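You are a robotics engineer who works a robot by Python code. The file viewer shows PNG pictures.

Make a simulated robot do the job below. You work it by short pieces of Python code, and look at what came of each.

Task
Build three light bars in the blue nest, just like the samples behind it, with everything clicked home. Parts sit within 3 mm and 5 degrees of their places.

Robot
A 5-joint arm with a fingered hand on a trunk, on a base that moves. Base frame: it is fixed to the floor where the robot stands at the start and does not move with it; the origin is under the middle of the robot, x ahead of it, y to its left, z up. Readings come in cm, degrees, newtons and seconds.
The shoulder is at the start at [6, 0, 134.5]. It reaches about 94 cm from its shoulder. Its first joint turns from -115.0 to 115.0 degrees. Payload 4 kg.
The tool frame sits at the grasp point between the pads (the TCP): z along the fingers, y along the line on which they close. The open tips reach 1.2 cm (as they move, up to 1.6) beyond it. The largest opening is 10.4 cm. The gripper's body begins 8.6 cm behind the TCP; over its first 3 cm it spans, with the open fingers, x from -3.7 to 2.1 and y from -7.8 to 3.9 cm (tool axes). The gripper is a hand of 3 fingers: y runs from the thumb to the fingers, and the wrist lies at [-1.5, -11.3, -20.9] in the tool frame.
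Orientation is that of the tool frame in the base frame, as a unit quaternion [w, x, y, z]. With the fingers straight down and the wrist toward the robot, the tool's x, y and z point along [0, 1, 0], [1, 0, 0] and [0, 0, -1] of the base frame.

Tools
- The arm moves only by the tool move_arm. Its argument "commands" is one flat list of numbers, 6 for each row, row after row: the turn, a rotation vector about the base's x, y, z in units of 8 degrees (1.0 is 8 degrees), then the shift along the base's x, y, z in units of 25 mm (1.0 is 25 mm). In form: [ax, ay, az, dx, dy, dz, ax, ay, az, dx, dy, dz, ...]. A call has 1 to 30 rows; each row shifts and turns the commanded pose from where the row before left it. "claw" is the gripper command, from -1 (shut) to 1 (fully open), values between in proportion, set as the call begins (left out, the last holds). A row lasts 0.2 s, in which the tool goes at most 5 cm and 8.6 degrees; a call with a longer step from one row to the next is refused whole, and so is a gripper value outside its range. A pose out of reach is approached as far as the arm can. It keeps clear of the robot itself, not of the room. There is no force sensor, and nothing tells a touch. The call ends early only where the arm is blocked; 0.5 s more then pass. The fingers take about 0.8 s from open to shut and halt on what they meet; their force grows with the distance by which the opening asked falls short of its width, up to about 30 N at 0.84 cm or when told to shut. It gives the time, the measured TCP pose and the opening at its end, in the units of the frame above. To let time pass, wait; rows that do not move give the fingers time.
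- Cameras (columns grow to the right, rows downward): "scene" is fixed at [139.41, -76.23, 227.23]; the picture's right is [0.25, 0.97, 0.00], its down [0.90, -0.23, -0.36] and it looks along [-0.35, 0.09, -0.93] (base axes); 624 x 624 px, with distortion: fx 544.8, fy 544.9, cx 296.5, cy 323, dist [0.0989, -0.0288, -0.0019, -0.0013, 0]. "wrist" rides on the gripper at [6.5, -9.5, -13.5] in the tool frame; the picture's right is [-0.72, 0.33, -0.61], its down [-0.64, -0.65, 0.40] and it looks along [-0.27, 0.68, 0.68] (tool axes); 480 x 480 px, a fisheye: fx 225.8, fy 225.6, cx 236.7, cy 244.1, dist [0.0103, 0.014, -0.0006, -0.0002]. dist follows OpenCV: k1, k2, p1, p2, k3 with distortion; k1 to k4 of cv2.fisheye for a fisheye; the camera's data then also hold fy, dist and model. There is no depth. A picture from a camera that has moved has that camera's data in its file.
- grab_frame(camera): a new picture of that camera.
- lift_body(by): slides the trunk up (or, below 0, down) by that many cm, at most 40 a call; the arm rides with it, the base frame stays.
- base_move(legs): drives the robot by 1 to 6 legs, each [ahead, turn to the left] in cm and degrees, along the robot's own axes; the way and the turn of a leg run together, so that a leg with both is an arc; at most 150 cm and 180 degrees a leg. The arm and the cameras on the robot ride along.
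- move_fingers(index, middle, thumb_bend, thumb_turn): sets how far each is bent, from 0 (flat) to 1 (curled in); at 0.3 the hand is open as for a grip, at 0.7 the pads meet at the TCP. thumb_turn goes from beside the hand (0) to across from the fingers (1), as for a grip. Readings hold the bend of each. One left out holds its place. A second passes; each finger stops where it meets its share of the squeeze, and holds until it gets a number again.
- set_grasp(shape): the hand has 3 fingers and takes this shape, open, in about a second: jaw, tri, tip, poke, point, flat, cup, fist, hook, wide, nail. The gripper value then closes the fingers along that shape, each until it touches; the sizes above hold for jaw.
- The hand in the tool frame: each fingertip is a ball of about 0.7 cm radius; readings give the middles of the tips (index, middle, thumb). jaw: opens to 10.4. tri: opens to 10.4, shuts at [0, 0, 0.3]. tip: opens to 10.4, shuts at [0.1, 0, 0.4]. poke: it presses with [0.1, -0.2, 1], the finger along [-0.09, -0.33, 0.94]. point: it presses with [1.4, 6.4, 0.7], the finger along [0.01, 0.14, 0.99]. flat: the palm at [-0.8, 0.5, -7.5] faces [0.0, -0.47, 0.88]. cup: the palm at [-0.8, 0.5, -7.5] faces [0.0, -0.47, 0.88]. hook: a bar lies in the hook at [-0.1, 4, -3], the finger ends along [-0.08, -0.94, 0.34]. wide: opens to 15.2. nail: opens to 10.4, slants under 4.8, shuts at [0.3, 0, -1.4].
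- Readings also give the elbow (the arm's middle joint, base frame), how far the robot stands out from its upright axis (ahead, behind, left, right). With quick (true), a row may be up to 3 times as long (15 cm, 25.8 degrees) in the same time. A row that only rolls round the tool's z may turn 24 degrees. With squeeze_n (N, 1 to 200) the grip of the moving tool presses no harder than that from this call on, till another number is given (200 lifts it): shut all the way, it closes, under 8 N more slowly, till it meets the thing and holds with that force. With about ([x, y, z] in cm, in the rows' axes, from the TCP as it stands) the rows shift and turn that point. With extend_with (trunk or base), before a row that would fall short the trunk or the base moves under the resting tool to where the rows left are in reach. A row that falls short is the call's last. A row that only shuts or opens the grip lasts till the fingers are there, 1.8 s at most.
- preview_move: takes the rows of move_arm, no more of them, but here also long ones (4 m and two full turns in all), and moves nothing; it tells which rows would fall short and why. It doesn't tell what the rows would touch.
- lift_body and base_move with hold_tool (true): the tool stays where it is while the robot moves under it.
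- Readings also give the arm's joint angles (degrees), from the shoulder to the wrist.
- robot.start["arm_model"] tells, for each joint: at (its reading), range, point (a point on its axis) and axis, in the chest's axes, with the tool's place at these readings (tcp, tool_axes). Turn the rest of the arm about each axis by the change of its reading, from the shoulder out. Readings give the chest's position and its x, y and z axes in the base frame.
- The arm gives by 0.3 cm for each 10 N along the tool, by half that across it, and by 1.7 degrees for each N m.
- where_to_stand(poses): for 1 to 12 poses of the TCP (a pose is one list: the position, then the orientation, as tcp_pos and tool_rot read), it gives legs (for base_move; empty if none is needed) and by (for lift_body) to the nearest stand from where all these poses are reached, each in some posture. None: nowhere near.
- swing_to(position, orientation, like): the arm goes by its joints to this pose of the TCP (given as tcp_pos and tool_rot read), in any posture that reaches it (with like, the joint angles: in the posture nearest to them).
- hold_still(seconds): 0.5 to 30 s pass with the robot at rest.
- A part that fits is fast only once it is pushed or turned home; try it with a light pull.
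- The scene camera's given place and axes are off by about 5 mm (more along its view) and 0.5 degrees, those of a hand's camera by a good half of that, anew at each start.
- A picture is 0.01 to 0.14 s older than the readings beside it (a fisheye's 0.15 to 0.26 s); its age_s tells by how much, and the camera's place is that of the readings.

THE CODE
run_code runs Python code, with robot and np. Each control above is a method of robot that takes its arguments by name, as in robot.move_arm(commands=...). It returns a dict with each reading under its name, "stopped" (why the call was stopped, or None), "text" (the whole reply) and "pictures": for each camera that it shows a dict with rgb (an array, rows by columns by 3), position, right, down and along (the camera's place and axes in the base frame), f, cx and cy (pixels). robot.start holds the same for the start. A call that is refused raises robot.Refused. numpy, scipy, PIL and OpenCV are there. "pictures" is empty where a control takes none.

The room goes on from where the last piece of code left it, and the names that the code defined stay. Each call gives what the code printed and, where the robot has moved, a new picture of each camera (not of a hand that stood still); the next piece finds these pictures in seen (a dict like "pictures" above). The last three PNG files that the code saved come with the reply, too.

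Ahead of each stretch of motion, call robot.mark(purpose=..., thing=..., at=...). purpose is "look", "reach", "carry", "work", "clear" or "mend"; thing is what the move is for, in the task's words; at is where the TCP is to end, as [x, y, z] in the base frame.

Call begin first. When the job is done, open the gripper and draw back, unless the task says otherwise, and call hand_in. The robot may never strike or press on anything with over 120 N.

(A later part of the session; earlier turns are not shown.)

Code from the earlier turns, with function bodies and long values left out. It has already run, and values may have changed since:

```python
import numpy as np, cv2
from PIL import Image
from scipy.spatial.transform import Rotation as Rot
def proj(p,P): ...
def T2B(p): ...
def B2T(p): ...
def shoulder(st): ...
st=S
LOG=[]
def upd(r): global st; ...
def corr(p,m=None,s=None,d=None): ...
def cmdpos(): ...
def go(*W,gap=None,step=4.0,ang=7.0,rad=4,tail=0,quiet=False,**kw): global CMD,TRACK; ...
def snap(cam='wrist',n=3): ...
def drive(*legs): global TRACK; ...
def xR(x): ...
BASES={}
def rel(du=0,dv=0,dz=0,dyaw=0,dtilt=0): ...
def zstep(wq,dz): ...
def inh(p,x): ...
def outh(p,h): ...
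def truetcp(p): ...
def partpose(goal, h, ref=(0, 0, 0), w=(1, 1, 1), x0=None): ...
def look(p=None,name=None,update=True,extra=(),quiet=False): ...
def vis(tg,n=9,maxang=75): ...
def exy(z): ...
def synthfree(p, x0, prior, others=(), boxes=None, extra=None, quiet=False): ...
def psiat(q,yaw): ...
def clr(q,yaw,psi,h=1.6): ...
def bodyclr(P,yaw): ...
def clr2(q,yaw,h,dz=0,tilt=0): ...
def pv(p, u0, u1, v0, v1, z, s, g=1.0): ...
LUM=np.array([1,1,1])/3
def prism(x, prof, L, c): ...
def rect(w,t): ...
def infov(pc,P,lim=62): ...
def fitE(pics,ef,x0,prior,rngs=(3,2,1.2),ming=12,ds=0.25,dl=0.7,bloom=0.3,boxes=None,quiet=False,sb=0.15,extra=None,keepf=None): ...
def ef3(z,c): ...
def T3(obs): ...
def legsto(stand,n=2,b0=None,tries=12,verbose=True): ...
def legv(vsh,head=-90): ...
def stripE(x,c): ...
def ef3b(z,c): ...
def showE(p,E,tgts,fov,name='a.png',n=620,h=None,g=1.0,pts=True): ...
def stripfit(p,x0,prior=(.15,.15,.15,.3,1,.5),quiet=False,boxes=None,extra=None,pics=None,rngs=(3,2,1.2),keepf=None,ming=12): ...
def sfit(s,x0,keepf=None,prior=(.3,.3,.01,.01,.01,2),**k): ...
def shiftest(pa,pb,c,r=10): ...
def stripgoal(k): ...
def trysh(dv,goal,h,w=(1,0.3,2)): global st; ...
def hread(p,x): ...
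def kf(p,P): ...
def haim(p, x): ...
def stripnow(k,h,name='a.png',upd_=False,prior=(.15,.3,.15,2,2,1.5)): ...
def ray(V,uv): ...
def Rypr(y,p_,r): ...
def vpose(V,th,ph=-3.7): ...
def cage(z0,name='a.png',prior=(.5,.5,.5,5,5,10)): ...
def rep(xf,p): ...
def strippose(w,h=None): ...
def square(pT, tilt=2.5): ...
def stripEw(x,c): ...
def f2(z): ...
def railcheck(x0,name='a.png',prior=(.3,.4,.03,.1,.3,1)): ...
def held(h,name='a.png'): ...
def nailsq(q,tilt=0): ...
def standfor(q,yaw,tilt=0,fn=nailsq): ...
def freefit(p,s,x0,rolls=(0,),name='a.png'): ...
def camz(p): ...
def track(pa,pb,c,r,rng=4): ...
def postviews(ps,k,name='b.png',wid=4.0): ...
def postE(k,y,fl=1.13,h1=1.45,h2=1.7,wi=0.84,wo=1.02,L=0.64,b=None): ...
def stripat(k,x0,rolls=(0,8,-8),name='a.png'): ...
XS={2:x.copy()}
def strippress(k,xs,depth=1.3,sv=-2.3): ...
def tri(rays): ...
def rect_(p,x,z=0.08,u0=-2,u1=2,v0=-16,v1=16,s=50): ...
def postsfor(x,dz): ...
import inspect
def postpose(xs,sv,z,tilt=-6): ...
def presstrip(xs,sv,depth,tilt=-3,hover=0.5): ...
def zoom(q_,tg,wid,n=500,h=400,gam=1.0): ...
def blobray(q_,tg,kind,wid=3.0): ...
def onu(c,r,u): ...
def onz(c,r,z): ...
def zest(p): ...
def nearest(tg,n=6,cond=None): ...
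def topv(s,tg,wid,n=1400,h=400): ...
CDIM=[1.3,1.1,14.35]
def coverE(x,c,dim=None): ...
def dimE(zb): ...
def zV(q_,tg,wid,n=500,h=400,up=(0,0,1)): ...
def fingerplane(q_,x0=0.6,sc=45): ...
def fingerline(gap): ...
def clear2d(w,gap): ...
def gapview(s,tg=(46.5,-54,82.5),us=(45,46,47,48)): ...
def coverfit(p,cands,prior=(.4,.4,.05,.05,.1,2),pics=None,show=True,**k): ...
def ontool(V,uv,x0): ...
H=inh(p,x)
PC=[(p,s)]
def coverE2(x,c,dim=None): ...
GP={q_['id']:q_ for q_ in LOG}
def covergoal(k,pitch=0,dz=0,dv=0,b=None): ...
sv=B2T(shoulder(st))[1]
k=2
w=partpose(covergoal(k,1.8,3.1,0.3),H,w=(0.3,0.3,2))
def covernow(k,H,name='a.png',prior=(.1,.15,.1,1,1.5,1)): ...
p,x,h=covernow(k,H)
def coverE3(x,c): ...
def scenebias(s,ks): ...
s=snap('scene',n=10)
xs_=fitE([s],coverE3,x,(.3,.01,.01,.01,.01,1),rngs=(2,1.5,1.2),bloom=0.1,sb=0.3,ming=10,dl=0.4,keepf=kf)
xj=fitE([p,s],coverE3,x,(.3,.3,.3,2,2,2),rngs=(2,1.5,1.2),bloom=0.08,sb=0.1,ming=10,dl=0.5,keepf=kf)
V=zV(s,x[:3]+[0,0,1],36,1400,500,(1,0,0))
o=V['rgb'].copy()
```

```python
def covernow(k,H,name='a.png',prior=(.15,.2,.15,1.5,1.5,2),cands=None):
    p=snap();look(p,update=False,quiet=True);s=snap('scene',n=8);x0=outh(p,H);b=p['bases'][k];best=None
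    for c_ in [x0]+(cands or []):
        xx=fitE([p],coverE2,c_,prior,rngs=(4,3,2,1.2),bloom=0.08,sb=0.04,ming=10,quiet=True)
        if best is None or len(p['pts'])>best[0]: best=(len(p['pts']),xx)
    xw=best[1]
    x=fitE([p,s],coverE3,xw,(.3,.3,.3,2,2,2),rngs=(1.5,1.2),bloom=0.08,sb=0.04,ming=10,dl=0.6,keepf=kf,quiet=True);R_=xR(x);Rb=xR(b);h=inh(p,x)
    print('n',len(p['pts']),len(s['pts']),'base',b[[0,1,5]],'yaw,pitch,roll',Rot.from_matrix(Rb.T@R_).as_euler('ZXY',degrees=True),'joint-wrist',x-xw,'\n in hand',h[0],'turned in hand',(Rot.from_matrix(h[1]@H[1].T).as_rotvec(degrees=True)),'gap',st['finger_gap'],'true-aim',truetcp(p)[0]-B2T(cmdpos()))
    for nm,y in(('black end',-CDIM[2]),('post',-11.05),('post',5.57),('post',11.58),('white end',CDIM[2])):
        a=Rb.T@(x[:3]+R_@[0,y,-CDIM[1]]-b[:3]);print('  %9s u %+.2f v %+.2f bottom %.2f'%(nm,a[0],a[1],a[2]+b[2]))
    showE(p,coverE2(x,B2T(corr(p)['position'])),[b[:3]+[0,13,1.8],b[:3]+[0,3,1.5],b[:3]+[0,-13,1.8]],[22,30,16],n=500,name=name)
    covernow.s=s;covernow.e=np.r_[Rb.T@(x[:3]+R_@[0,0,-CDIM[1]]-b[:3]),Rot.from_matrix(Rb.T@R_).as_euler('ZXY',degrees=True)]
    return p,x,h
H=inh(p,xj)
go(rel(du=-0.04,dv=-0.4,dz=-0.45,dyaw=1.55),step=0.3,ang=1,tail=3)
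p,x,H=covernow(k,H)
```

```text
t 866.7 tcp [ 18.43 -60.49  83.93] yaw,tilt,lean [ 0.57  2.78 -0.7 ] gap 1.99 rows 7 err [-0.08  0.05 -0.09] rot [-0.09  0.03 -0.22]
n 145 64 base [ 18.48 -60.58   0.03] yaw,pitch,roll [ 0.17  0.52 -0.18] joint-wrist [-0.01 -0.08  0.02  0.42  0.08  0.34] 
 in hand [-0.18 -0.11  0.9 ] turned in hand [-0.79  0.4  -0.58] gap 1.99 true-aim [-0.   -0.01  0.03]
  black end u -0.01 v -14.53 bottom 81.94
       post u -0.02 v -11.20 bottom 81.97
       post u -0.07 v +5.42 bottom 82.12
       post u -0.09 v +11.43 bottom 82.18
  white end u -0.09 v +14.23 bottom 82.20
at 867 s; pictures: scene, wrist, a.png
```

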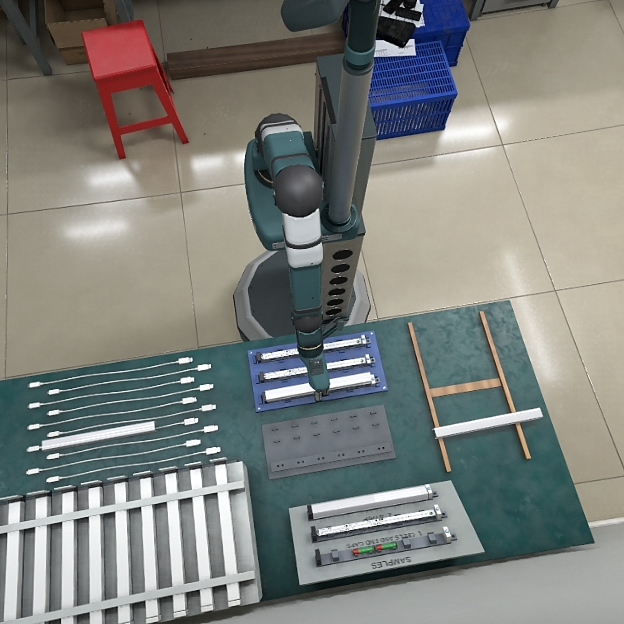

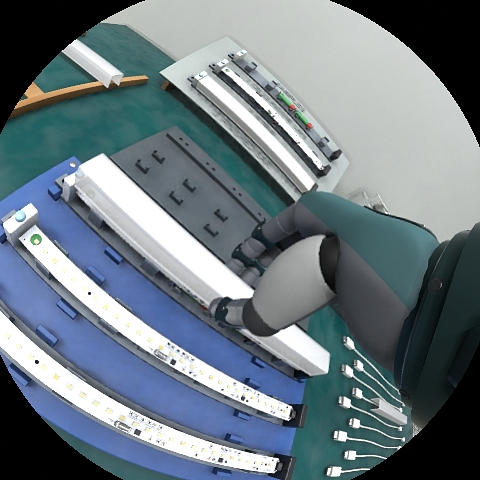

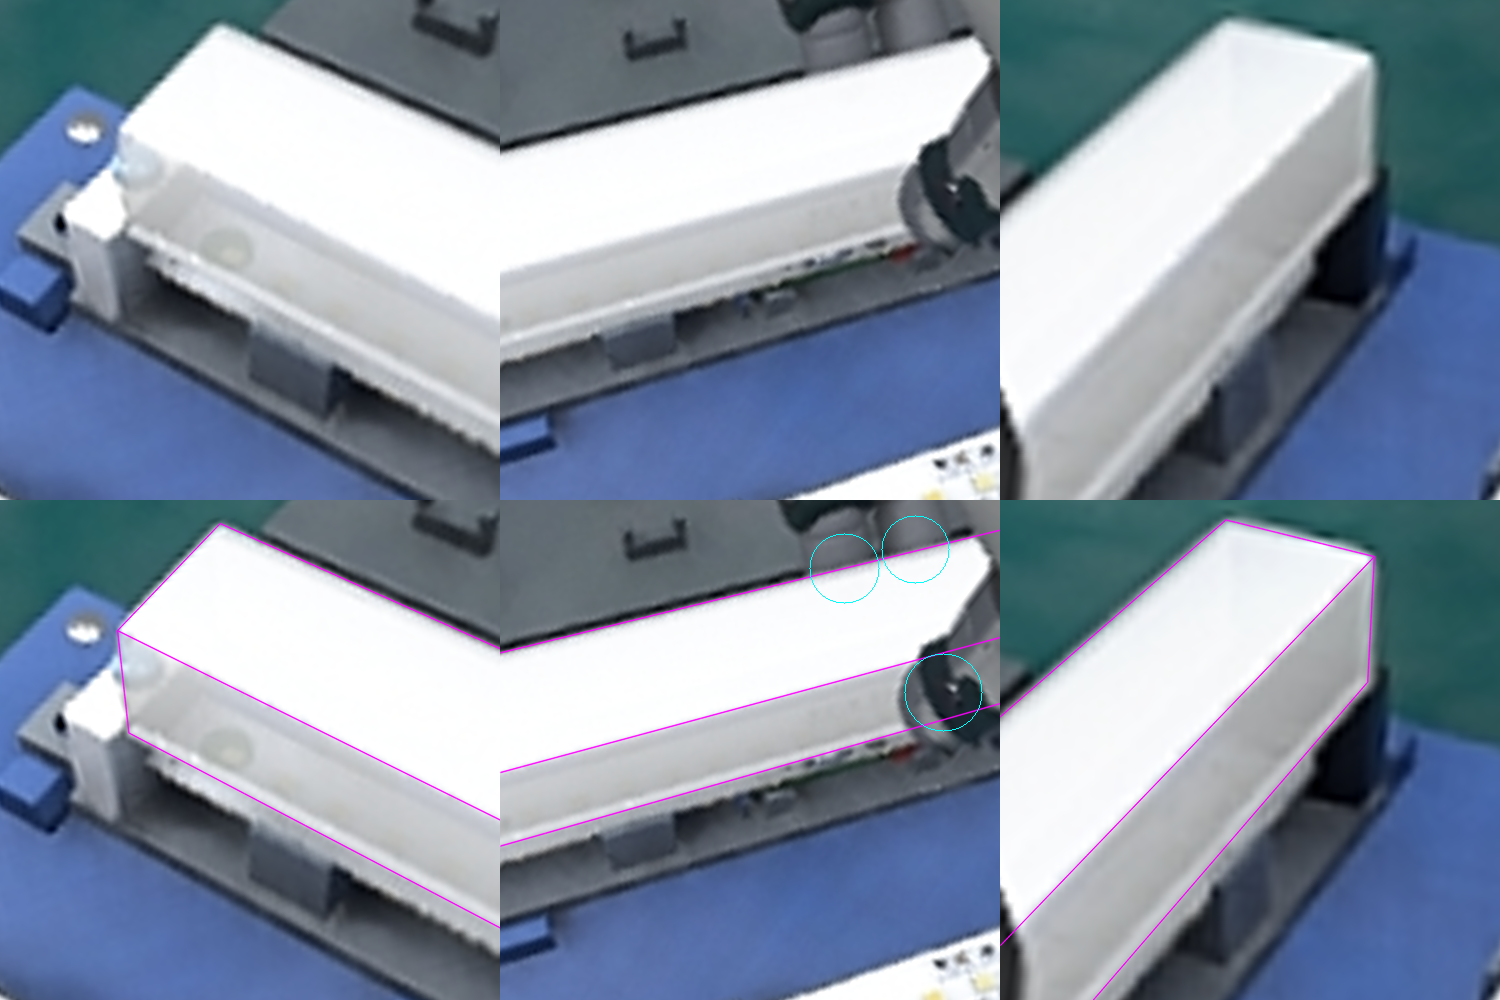

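```python
def topE(x,c):
    w,hh,L=CDIM;R=xR(x);V=lambda a,b:x[:3]+R@[a,b,hh]
    if c[2]>150: return [(V(-w,-L),V(-w,L),R@[-1,0,0],LUM,True,'near'),(V(w,-L),V(w,L),R@[1,0,0],LUM,True,'far'),(V(-w,-L),V(w,-L),R@[0,-1,0],LUM,True,'end-1')]
    return [(V(-w,-L),V(-w,L),R@[-1,0,-1],LUM,True,'near'),(V(w,-L),V(w,L),R@[1,0,1],LUM,True,'far'),(V(-w,-L),V(w,-L),R@[0,-1,1],LUM,True,'end-1'),(V(-w,L),V(w,L),R@[0,1,1],LUM,True,'end+1')]
def topfit(p,s,x0,prior=(.2,.2,.15,1.5,.4,1.5),**k):
    return fitE([p,s],topE,x0,prior,rngs=(2,1.5,1.2),bloom=0.05,sb=0.04,ming=10,ds=0.15,dl=0.6,keepf=kf,**k)
for (pp,ss,xx) in((PC[0][0],PC[0][1],None),(LOG[-4],LOG[-3],xj),(p,covernow.s,x)):
    if xx is None: xx=coverfit(pp,[outh(pp,H)],prior=(.3,.3,.3,3,1,3),show=False)
    print(pp['id'],ss['id']);xt=topfit(pp,ss,xx);print('  diff',xt-xx,'in hand',inh(pp,xt)[0])
print(xt[:3]+xR(xt)@[0,0,-CDIM[1]]-p['bases'][2][:3])
showE(p,topE(xt,B2T(corr(p)['position'])),[xt[:3]+[0,13.5,0],xt[:3]+[0,-13.5,0]],[16,11],n=700)
```

```text
n 102 cover [ 26.79 -55.95  83.88] yaw,pitch,roll [ 1.83  1.55 -0.02]
W378 S379
fit [ 26.88 -55.85  83.79   1.13  -0.31   1.51] 
 sd [0.01 0.02 0.01 0.08 0.26 0.06] bloom [0.12 0.06] n [108, 81] mad 0.20
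  diff [ 0.09  0.1  -0.09 -0.42 -0.31 -0.33] in hand [-0.06 -0.08  0.94]
W380 S381
fit [ 18.52 -60.2   83.58   1.42   0.52  -1.51] 
 sd [0.01 0.02 0.01 0.07 0.25 0.06] bloom [0.09 0.04] n [109, 81] mad 0.14
  diff [-0.01 -0.03  0.02  0.07 -0.16  0.06] in hand [-0.11 -0.1   0.92]
W382 S383
fit [ 18.42 -60.76  83.16   0.65  -0.02   0.34] 
 sd [0.01 0.02 0.01 0.07 0.26 0.06] bloom [0.1  0.06] n [110, 81] mad 0.15
  diff [-0.01 -0.02  0.01  0.13  0.16  0.15] in hand [-0.2  -0.12  0.88]
[-0.07 -0.17  2.65]
at 867 s; pictures: a.png
```

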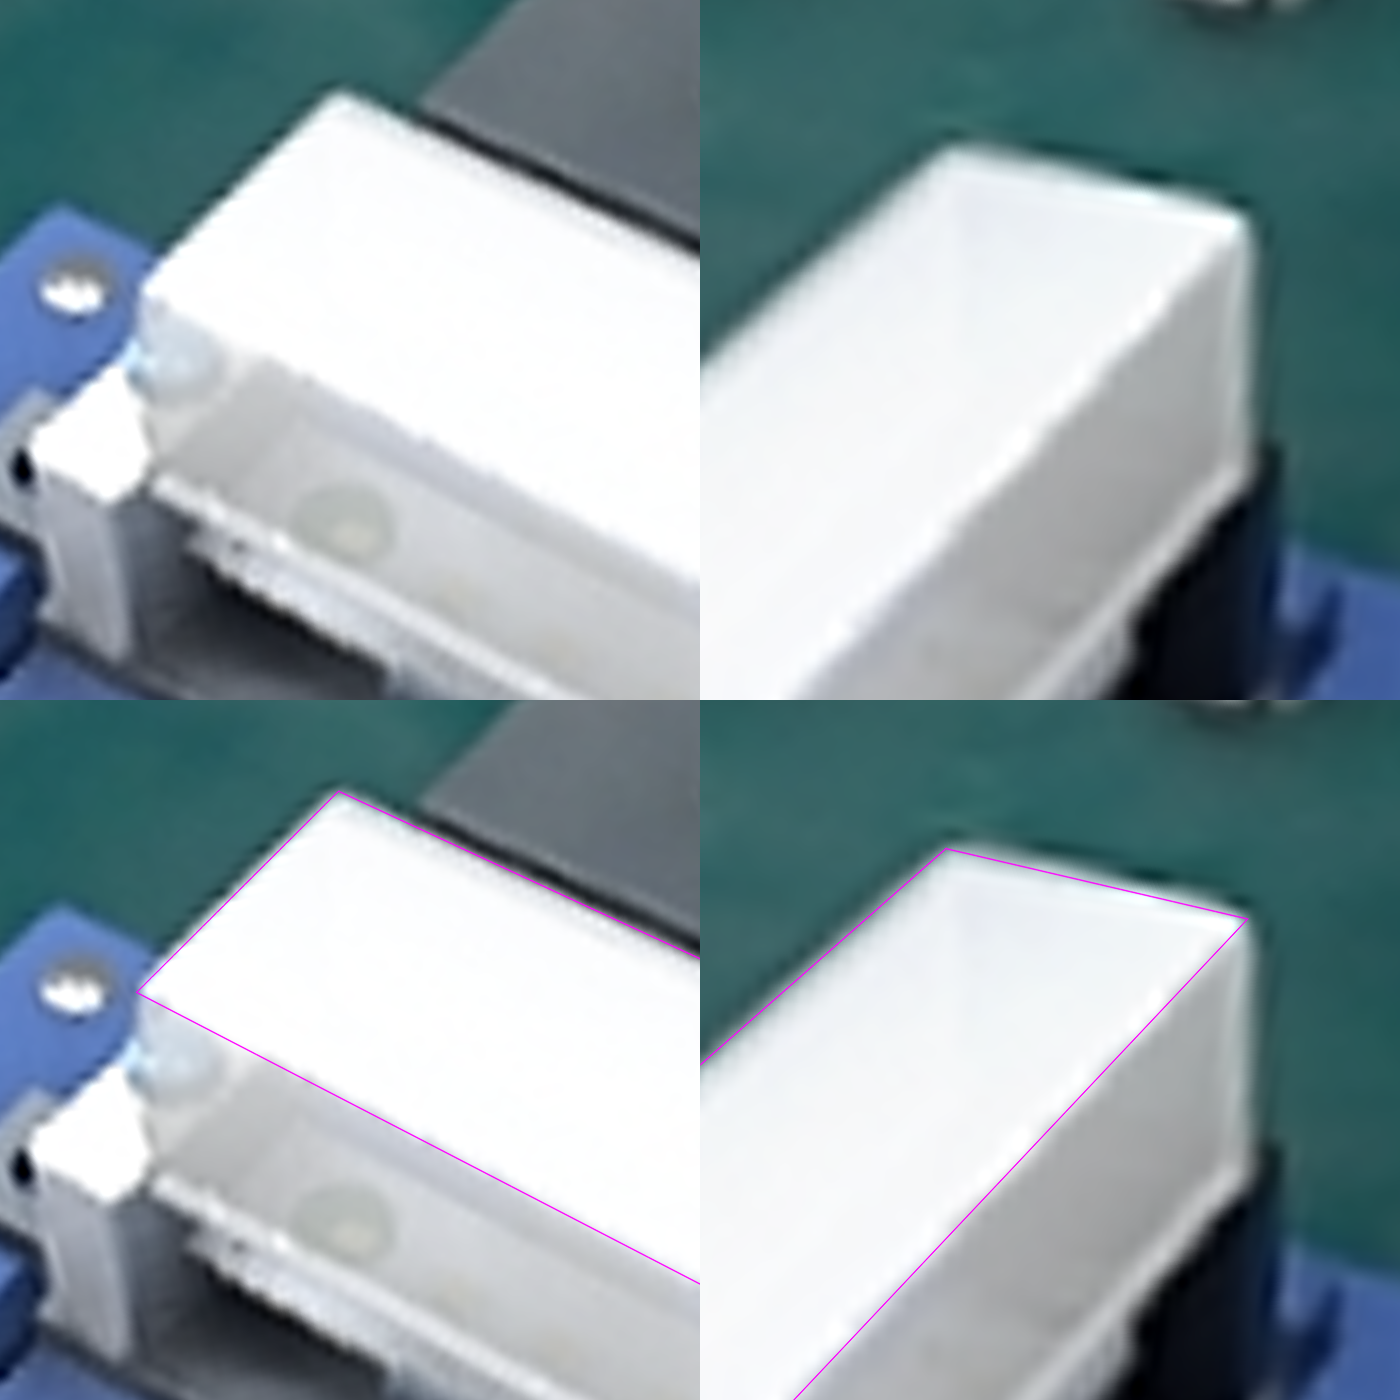

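```python
def covernow(k,H,name='a.png',prior=(.15,.2,.15,1.5,.6,2),cands=None):
    p=snap();look(p,update=False,quiet=True);s=snap('scene',n=8);x0=outh(p,H);b=p['bases'][k];best=None
    for c_ in [x0]+(cands or []):
        xx=fitE([p,s],topE,c_,prior,rngs=(4,3,2,1.2),bloom=0.08,sb=0.04,ming=10,ds=0.15,dl=0.6,keepf=kf,quiet=True);n_=len(p['pts'])+len(s['pts'])
        if best is None or n_>best[0]: best=(n_,xx)
    x=topfit(p,s,best[1],quiet=True);R_=xR(x);Rb=xR(b);h=inh(p,x)
    print('n',len(p['pts']),len(s['pts']),'bases',[p['bases'][j][[0,1,5]].round(2).tolist() for j in range(3)],'\n yaw,pitch,roll',Rot.from_matrix(Rb.T@R_).as_euler('ZXY',degrees=True),'\n in hand',h[0],'turned in hand',(Rot.from_matrix(h[1]@H[1].T).as_rotvec(degrees=True)),'gap',st['finger_gap'],'true-aim',truetcp(p)[0]-B2T(cmdpos()))
    for nm,y in(('black end',-CDIM[2]),('post',-11.05),('post',5.57),('post',11.58),('white end',CDIM[2])):
        a=Rb.T@(x[:3]+R_@[0,y,-CDIM[1]]-b[:3]);print('  %9s u %+.2f v %+.2f bottom %.2f'%(nm,a[0],a[1],a[2]+b[2]))
    showE(p,coverE2(x,B2T(corr(p)['position'])),[b[:3]+[0,13,1.8],b[:3]+[0,3,1.5],b[:3]+[0,-13,1.8]],[22,30,16],n=500,name=name)
    covernow.s=s;covernow.e=np.r_[Rb.T@(x[:3]+R_@[0,0,-CDIM[1]]-b[:3]),Rot.from_matrix(Rb.T@R_).as_euler('ZXY',degrees=True)]
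    return p,x,h
H=inh(p,xt)
go(rel(du=0.06,dv=0.19,dz=-0.05,dyaw=-0.2),rel(du=0.06,dv=0.19,dz=-0.6,dyaw=-0.2),step=0.2,rad=0.02,tail=3)
p,x,H=covernow(k,H)
```

```text
t 868.4 tcp [ 18.36 -60.34  83.46] yaw,tilt,lean [ 0.64  2.77 -0.38] gap 1.99 rows 8 err [-0.19  0.01  0.04] rot [-0.06  0.04  0.05]
n 108 81 bases [[6.78, -60.55, 0.06], [12.6, -60.56, 0.09], [18.48, -60.58, 0.02]] 
 yaw,pitch,roll [1.24 0.45 0.25] 
 in hand [-0.16 -0.08  0.92] turned in hand [ 0.26 -0.32 -0.83] gap 1.99 true-aim [-0.04  0.05  0.1 ]
  black end u +0.31 v -14.26 bottom 81.39
       post u +0.24 v -10.93 bottom 81.42
       post u -0.12 v +5.68 bottom 81.55
       post u -0.25 v +11.69 bottom 81.59
  white end u -0.31 v +14.49 bottom 81.62
at 868 s; pictures: scene, wrist, a.png
```

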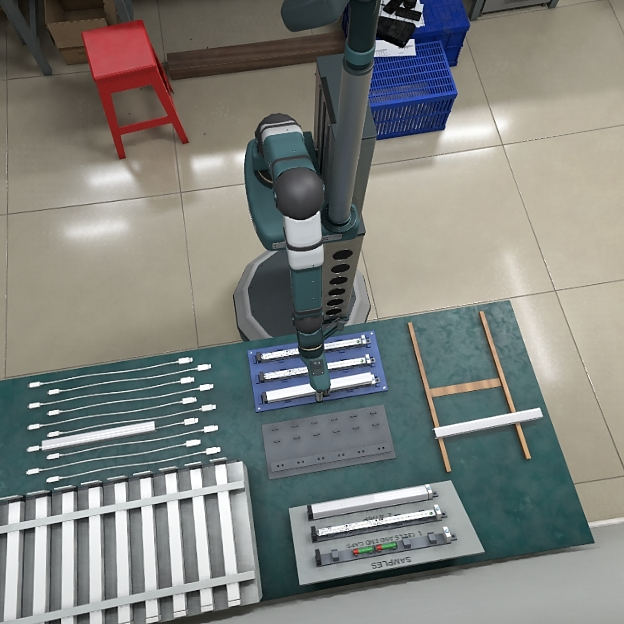

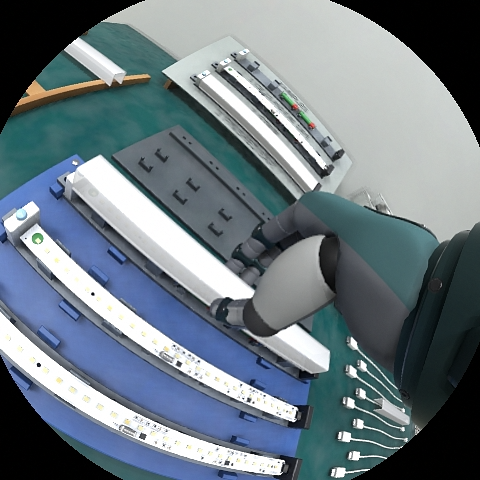

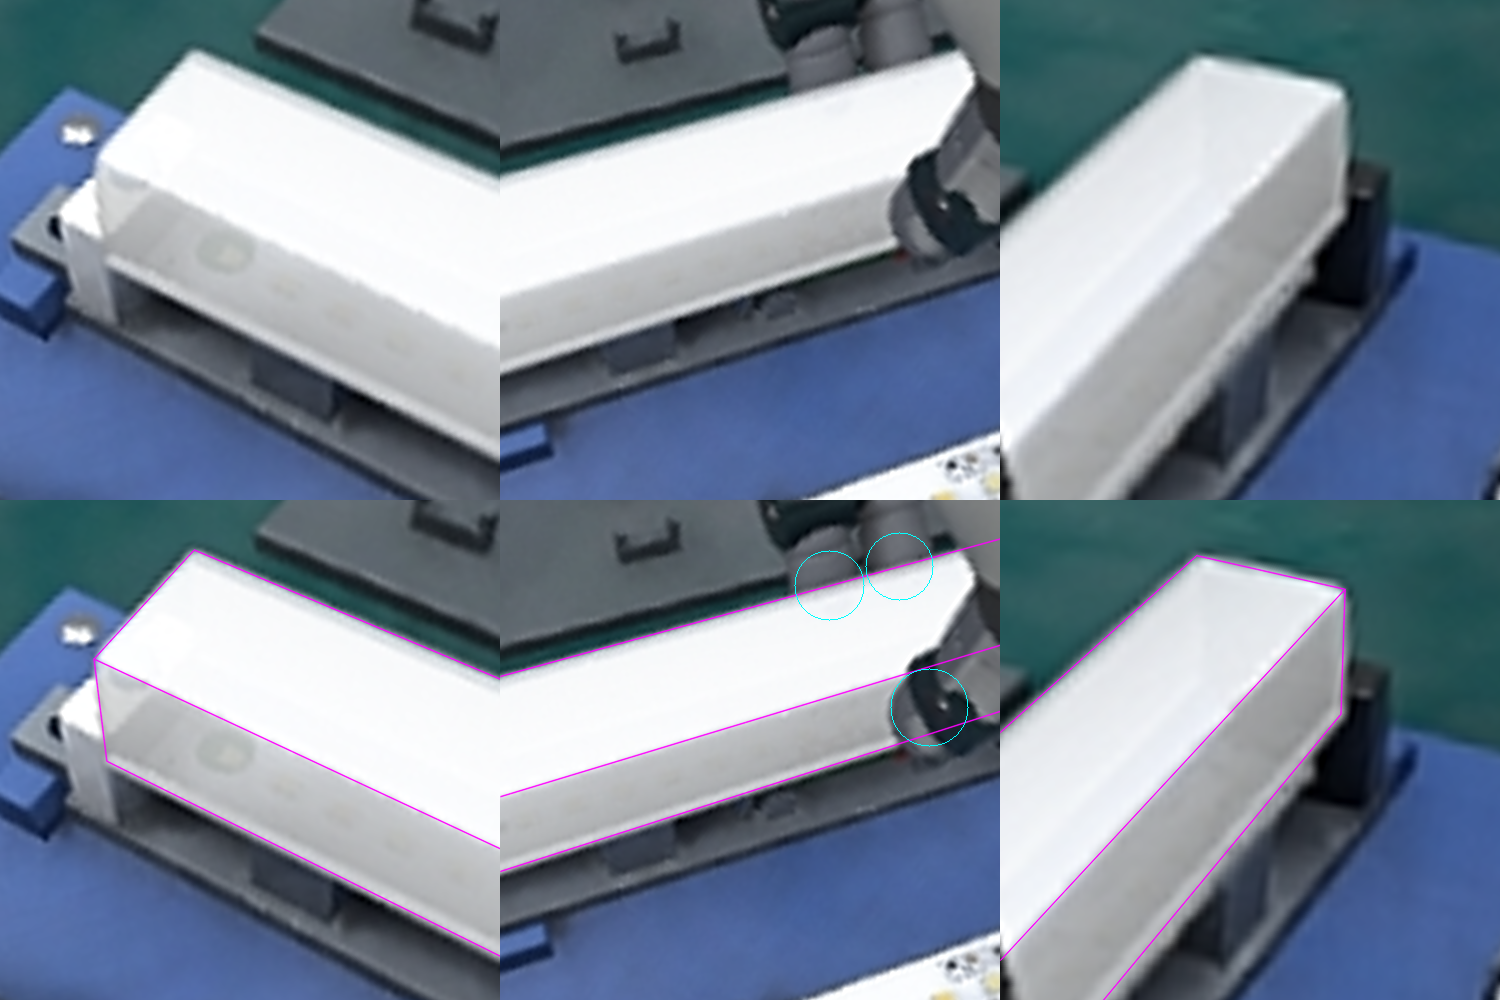

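```python
go(rel(du=0.02,dv=-0.1,dz=0.03,dyaw=-1.2),step=0.2,ang=0.6,tail=3)
p,x,H=covernow(k,H)
```

```text
t 869.9 tcp [ 18.62 -60.54  83.44] yaw,tilt,lean [-0.68  2.74  0.46] gap 1.99 rows 7 err [ 0.04 -0.09 -0.  ] rot [-0.03  0.08 -0.06]
n 109 82 bases [[6.78, -60.55, 0.06], [12.6, -60.56, 0.09], [18.48, -60.58, 0.01]] 
 yaw,pitch,roll [-0.65  1.25  0.  ] 
 in hand [-0.11 -0.08  0.94] turned in hand [-0.17 -0.12  0.65] gap 1.99 true-aim [0.12 0.06 0.11]
  black end u +0.02 v -14.26 bottom 81.22
       post u +0.06 v -10.93 bottom 81.29
       post u +0.25 v +5.68 bottom 81.65
       post u +0.32 v +11.69 bottom 81.78
  white end u +0.35 v +14.49 bottom 81.84
at 870 s; pictures: scene, wrist, a.png
```

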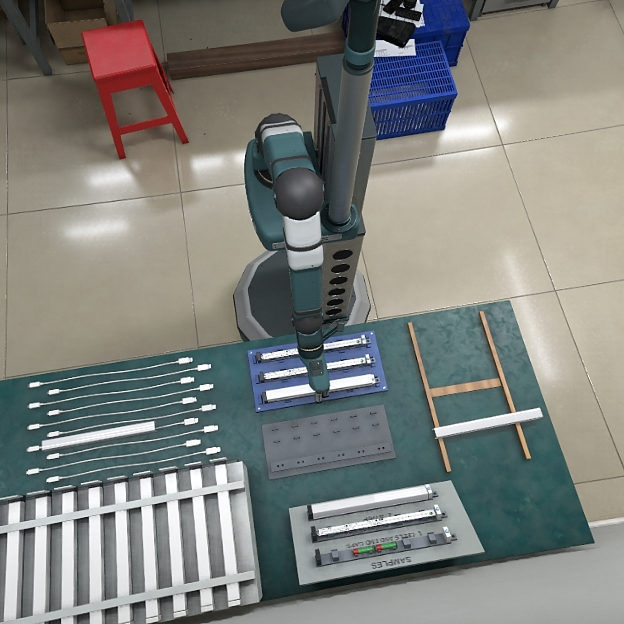

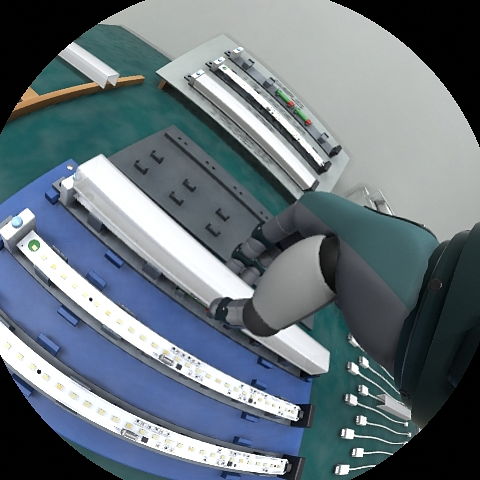

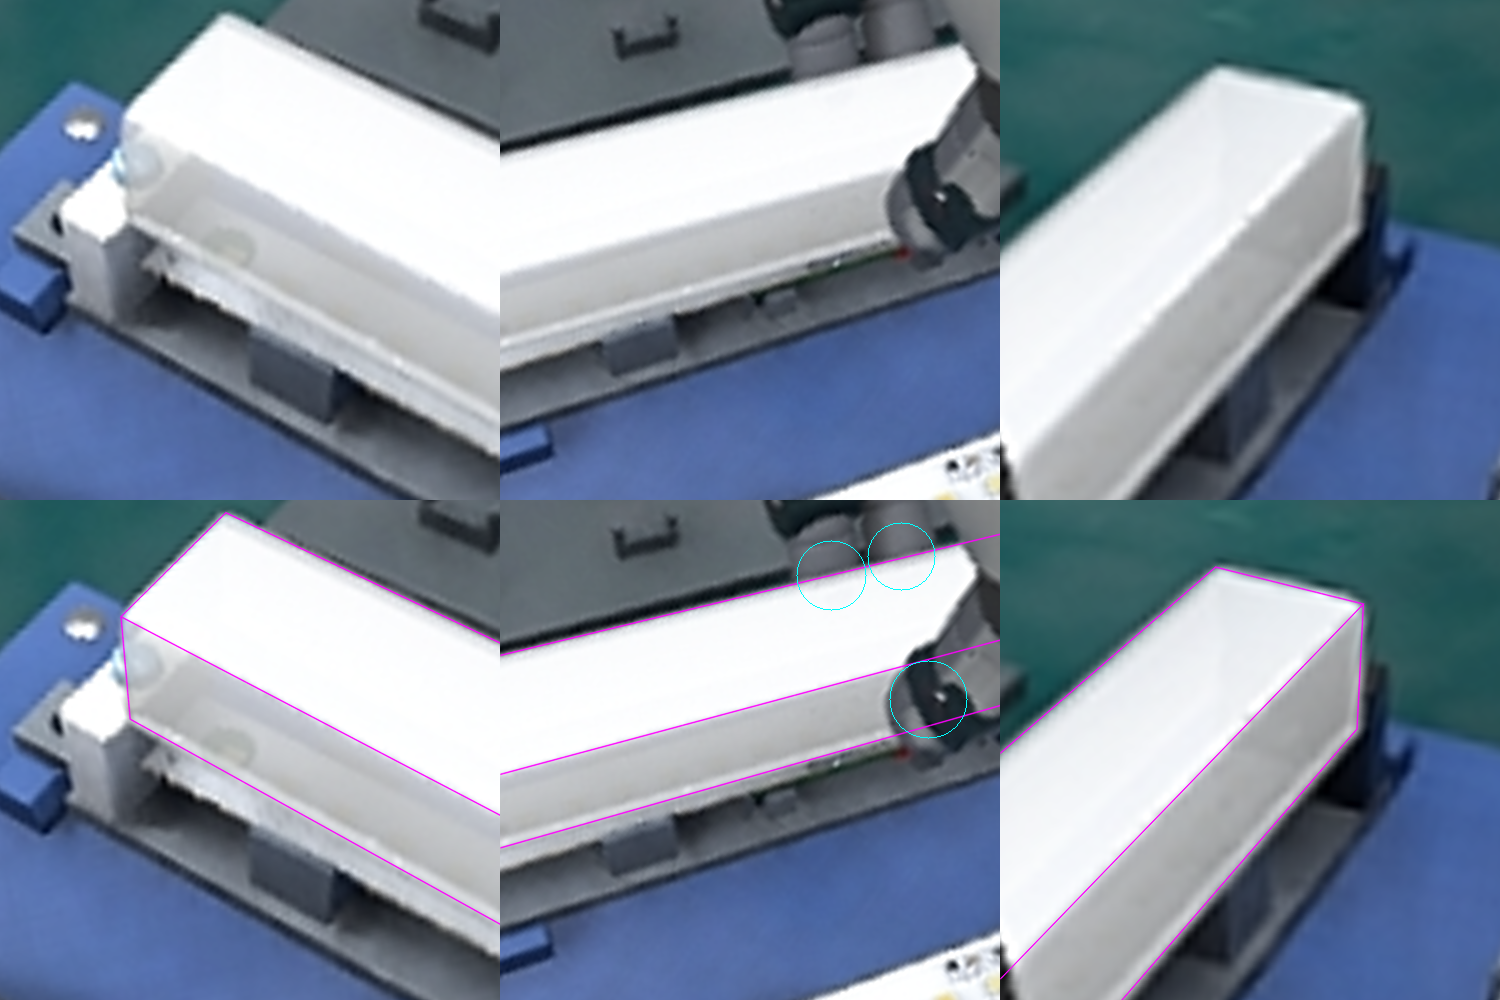

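```python
go(rel(du=-0.05,dv=-0.08,dz=-0.42),step=0.21,tail=2)
p,x,H=covernow(k,H)
```

```text
t 871.3 tcp [ 18.68 -60.44  83.05] yaw,tilt,lean [-0.68  2.74  0.46] gap 1.99 rows 6 err [0.16 0.09 0.02] rot [ 0.04  0.08 -0.06]
n 109 82 bases [[6.78, -60.55, 0.07], [12.6, -60.56, 0.09], [18.48, -60.58, -0.0]] 
 yaw,pitch,roll [-0.52  1.06 -0.04] 
 in hand [-0.13 -0.08  0.94] turned in hand [-0.05 -0.11 -0.14] gap 1.99 true-aim [0.12 0.08 0.11]
  black end u -0.00 v -14.35 bottom 80.85
       post u +0.03 v -11.02 bottom 80.91
       post u +0.18 v +5.59 bottom 81.22
       post u +0.23 v +11.60 bottom 81.33
  white end u +0.26 v +14.40 bottom 81.38
at 871 s; pictures: scene, wrist, a.png
```

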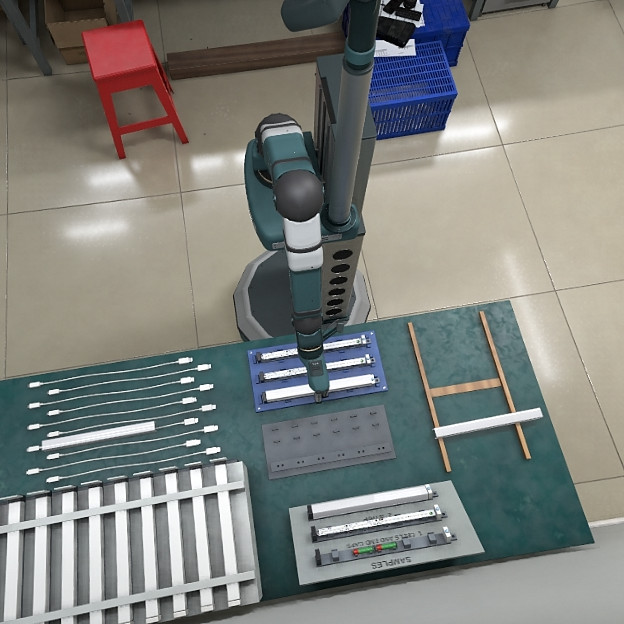

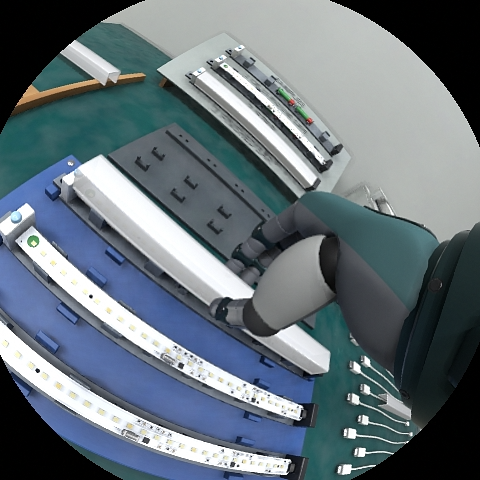

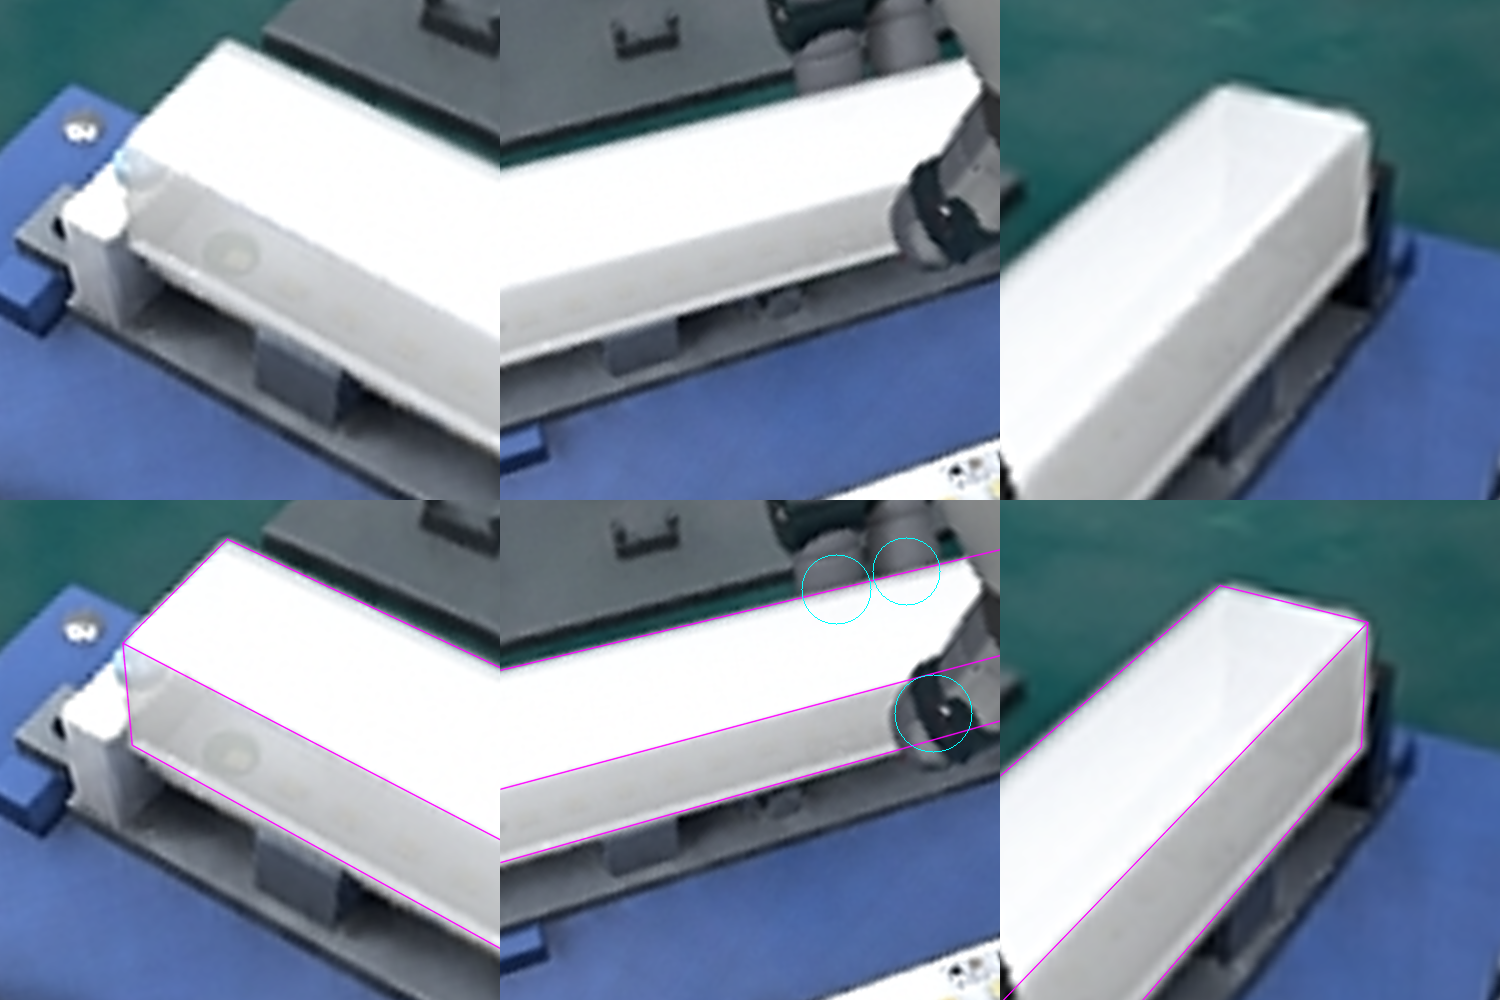

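```python
go(rel(du=-0.16,dz=-0.03,dyaw=0.5),step=0.2,ang=0.5,tail=2)
p,x,H=covernow(k,H)
e=covernow.e;u5=e[0]-5.57*np.radians(e[3]);u11=e[0]-11.58*np.radians(e[3])
if abs(u5)<0.09 and abs(u11)<0.11:
    go(rel(dz=-0.6),step=0.2,tail=2)
    p,x,H=covernow(k,H)
```

```text
t 872.4 tcp [ 18.43 -60.55  83.  ] yaw,tilt,lean [-0.02  2.76 -0.04] gap 1.99 rows 5 err [ 0.07 -0.01  0.  ] rot [-0.09  0.05  0.1 ]
n 109 81 bases [[6.78, -60.55, 0.06], [12.6, -60.56, 0.09], [18.48, -60.58, 0.01]] 
 yaw,pitch,roll [-0.24  1.42  0.26] 
 in hand [-0.13 -0.11  0.9 ] turned in hand [0.19 0.77 0.3 ] gap 1.99 true-aim [0.21 0.05 0.07]
  black end u -0.04 v -14.40 bottom 80.72
       post u -0.03 v -11.07 bottom 80.80
       post u +0.04 v +5.54 bottom 81.22
       post u +0.07 v +11.55 bottom 81.36
  white end u +0.08 v +14.35 bottom 81.43
t 873.9 tcp [ 18.37 -60.48  82.37] yaw,tilt,lean [-0.02  2.68 -0.12] gap 1.99 rows 7 err [ 0.02  0.07 -0.03] rot [-0.17  0.13  0.09]
n 103 81 bases [[6.78, -60.55, 0.08], [12.6, -60.56, 0.09], [18.43, -60.58, 0.01]] 
 yaw,pitch,roll [-0.24 -0.94 -0.59] 
 in hand [-0.13 -0.07  0.95] turned in hand [-0.86 -2.37 -0.08] gap 1.99 true-aim [0.1  0.08 0.07]
  black end u -0.04 v -14.41 bottom 80.66
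       post u -0.03 v -11.08 bottom 80.60
       post u +0.04 v +5.54 bottom 80.33
       post u +0.06 v +11.55 bottom 80.23
  white end u +0.08 v +14.35 bottom 80.19
at 874 s; pictures: scene, wrist, a.png
```

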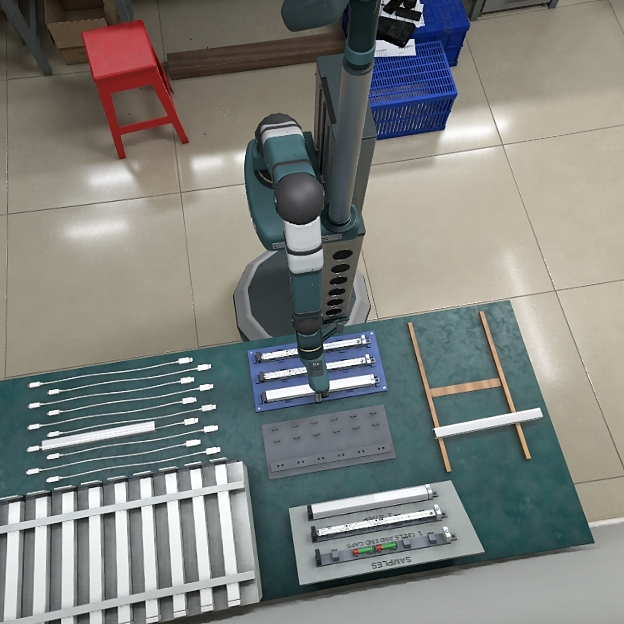

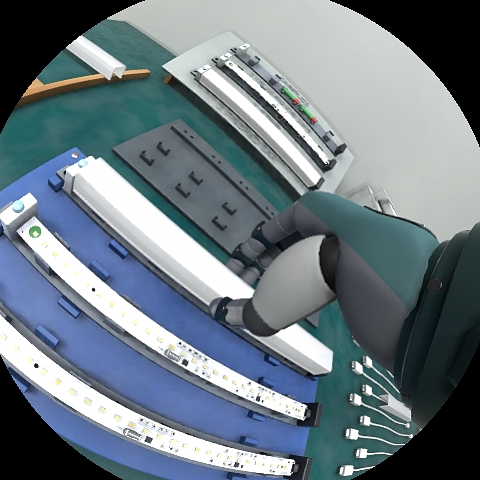

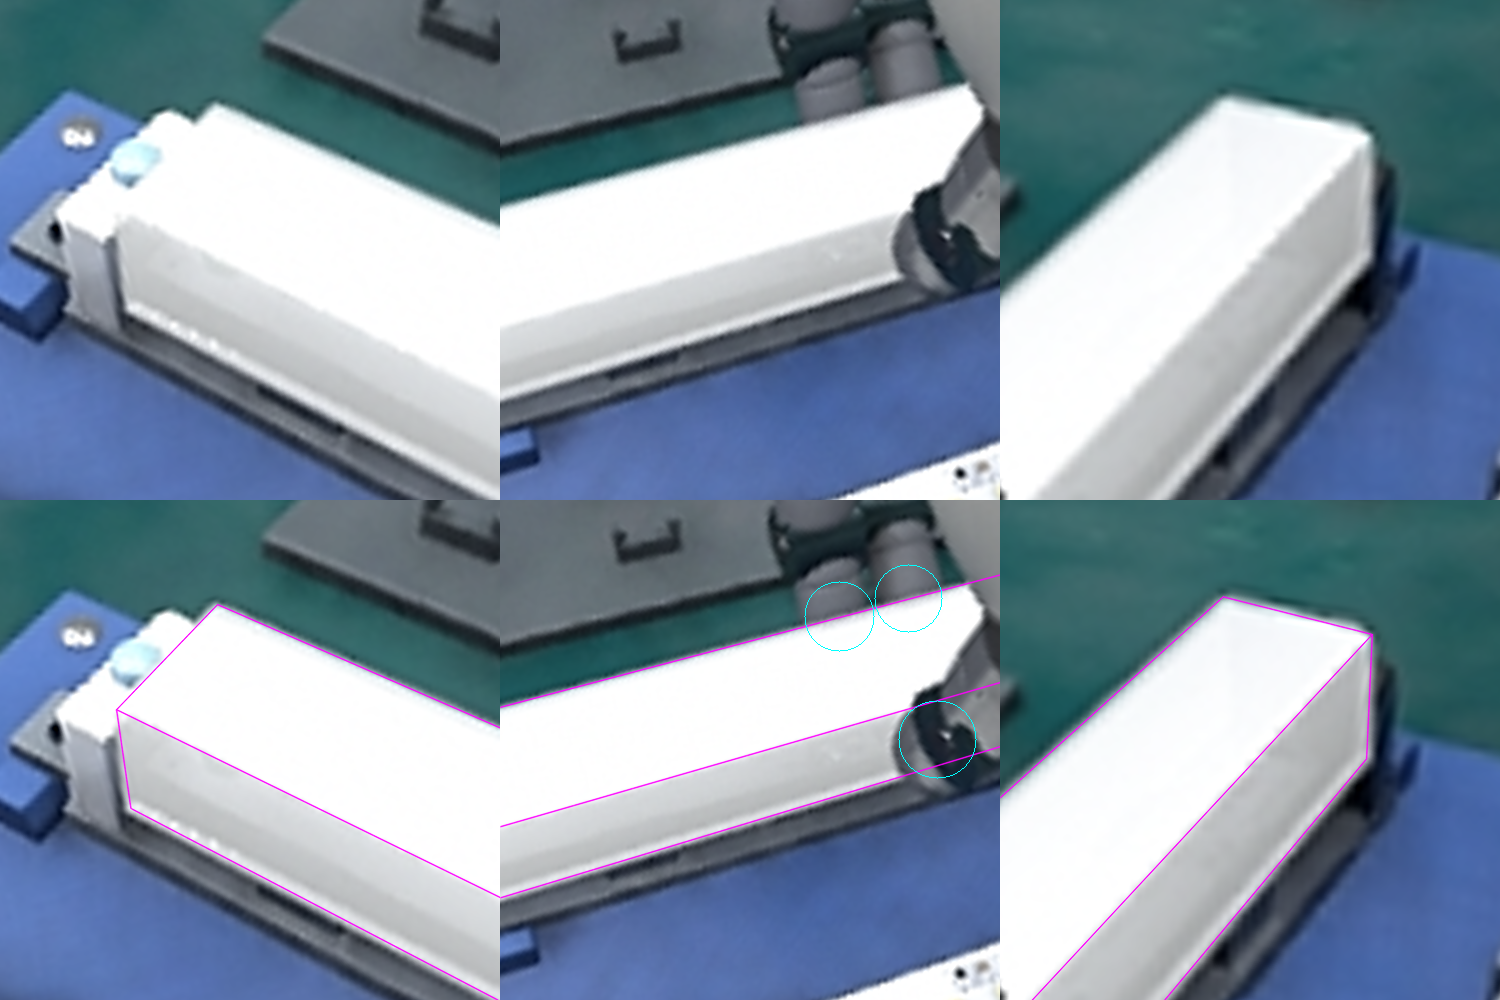

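```python
go(rel(du=0.07,dv=0.03,dz=-0.65),step=0.22,tail=2)
p,x,H=covernow(k,H,cands=[covergoal(k,0,0.35),covergoal(k,-1.5,0.5)])
```

```text
t 875.2 tcp [ 18.39 -60.42  81.83] yaw,tilt,lean [-0.02  3.01 -0.11] gap 2.03 rows 6 err [-0.04  0.1   0.09] rot [-0.16 -0.19  0.09]
n 109 81 bases [[6.78, -60.55, 0.07], [12.6, -60.56, 0.09], [18.44, -60.58, 0.0]] 
 yaw,pitch,roll [-0.31 -2.29 -1.07] 
 in hand [-0.14 -0.1   0.9 ] turned in hand [-0.29 -1.25  0.03] gap 2.03 true-aim [0.1  0.05 0.27]
  black end u -0.03 v -14.44 bottom 80.59
       post u -0.01 v -11.12 bottom 80.46
       post u +0.07 v +5.49 bottom 79.80
       post u +0.11 v +11.50 bottom 79.56
  white end u +0.12 v +14.29 bottom 79.44
at 875 s; pictures: scene, wrist, a.png
```

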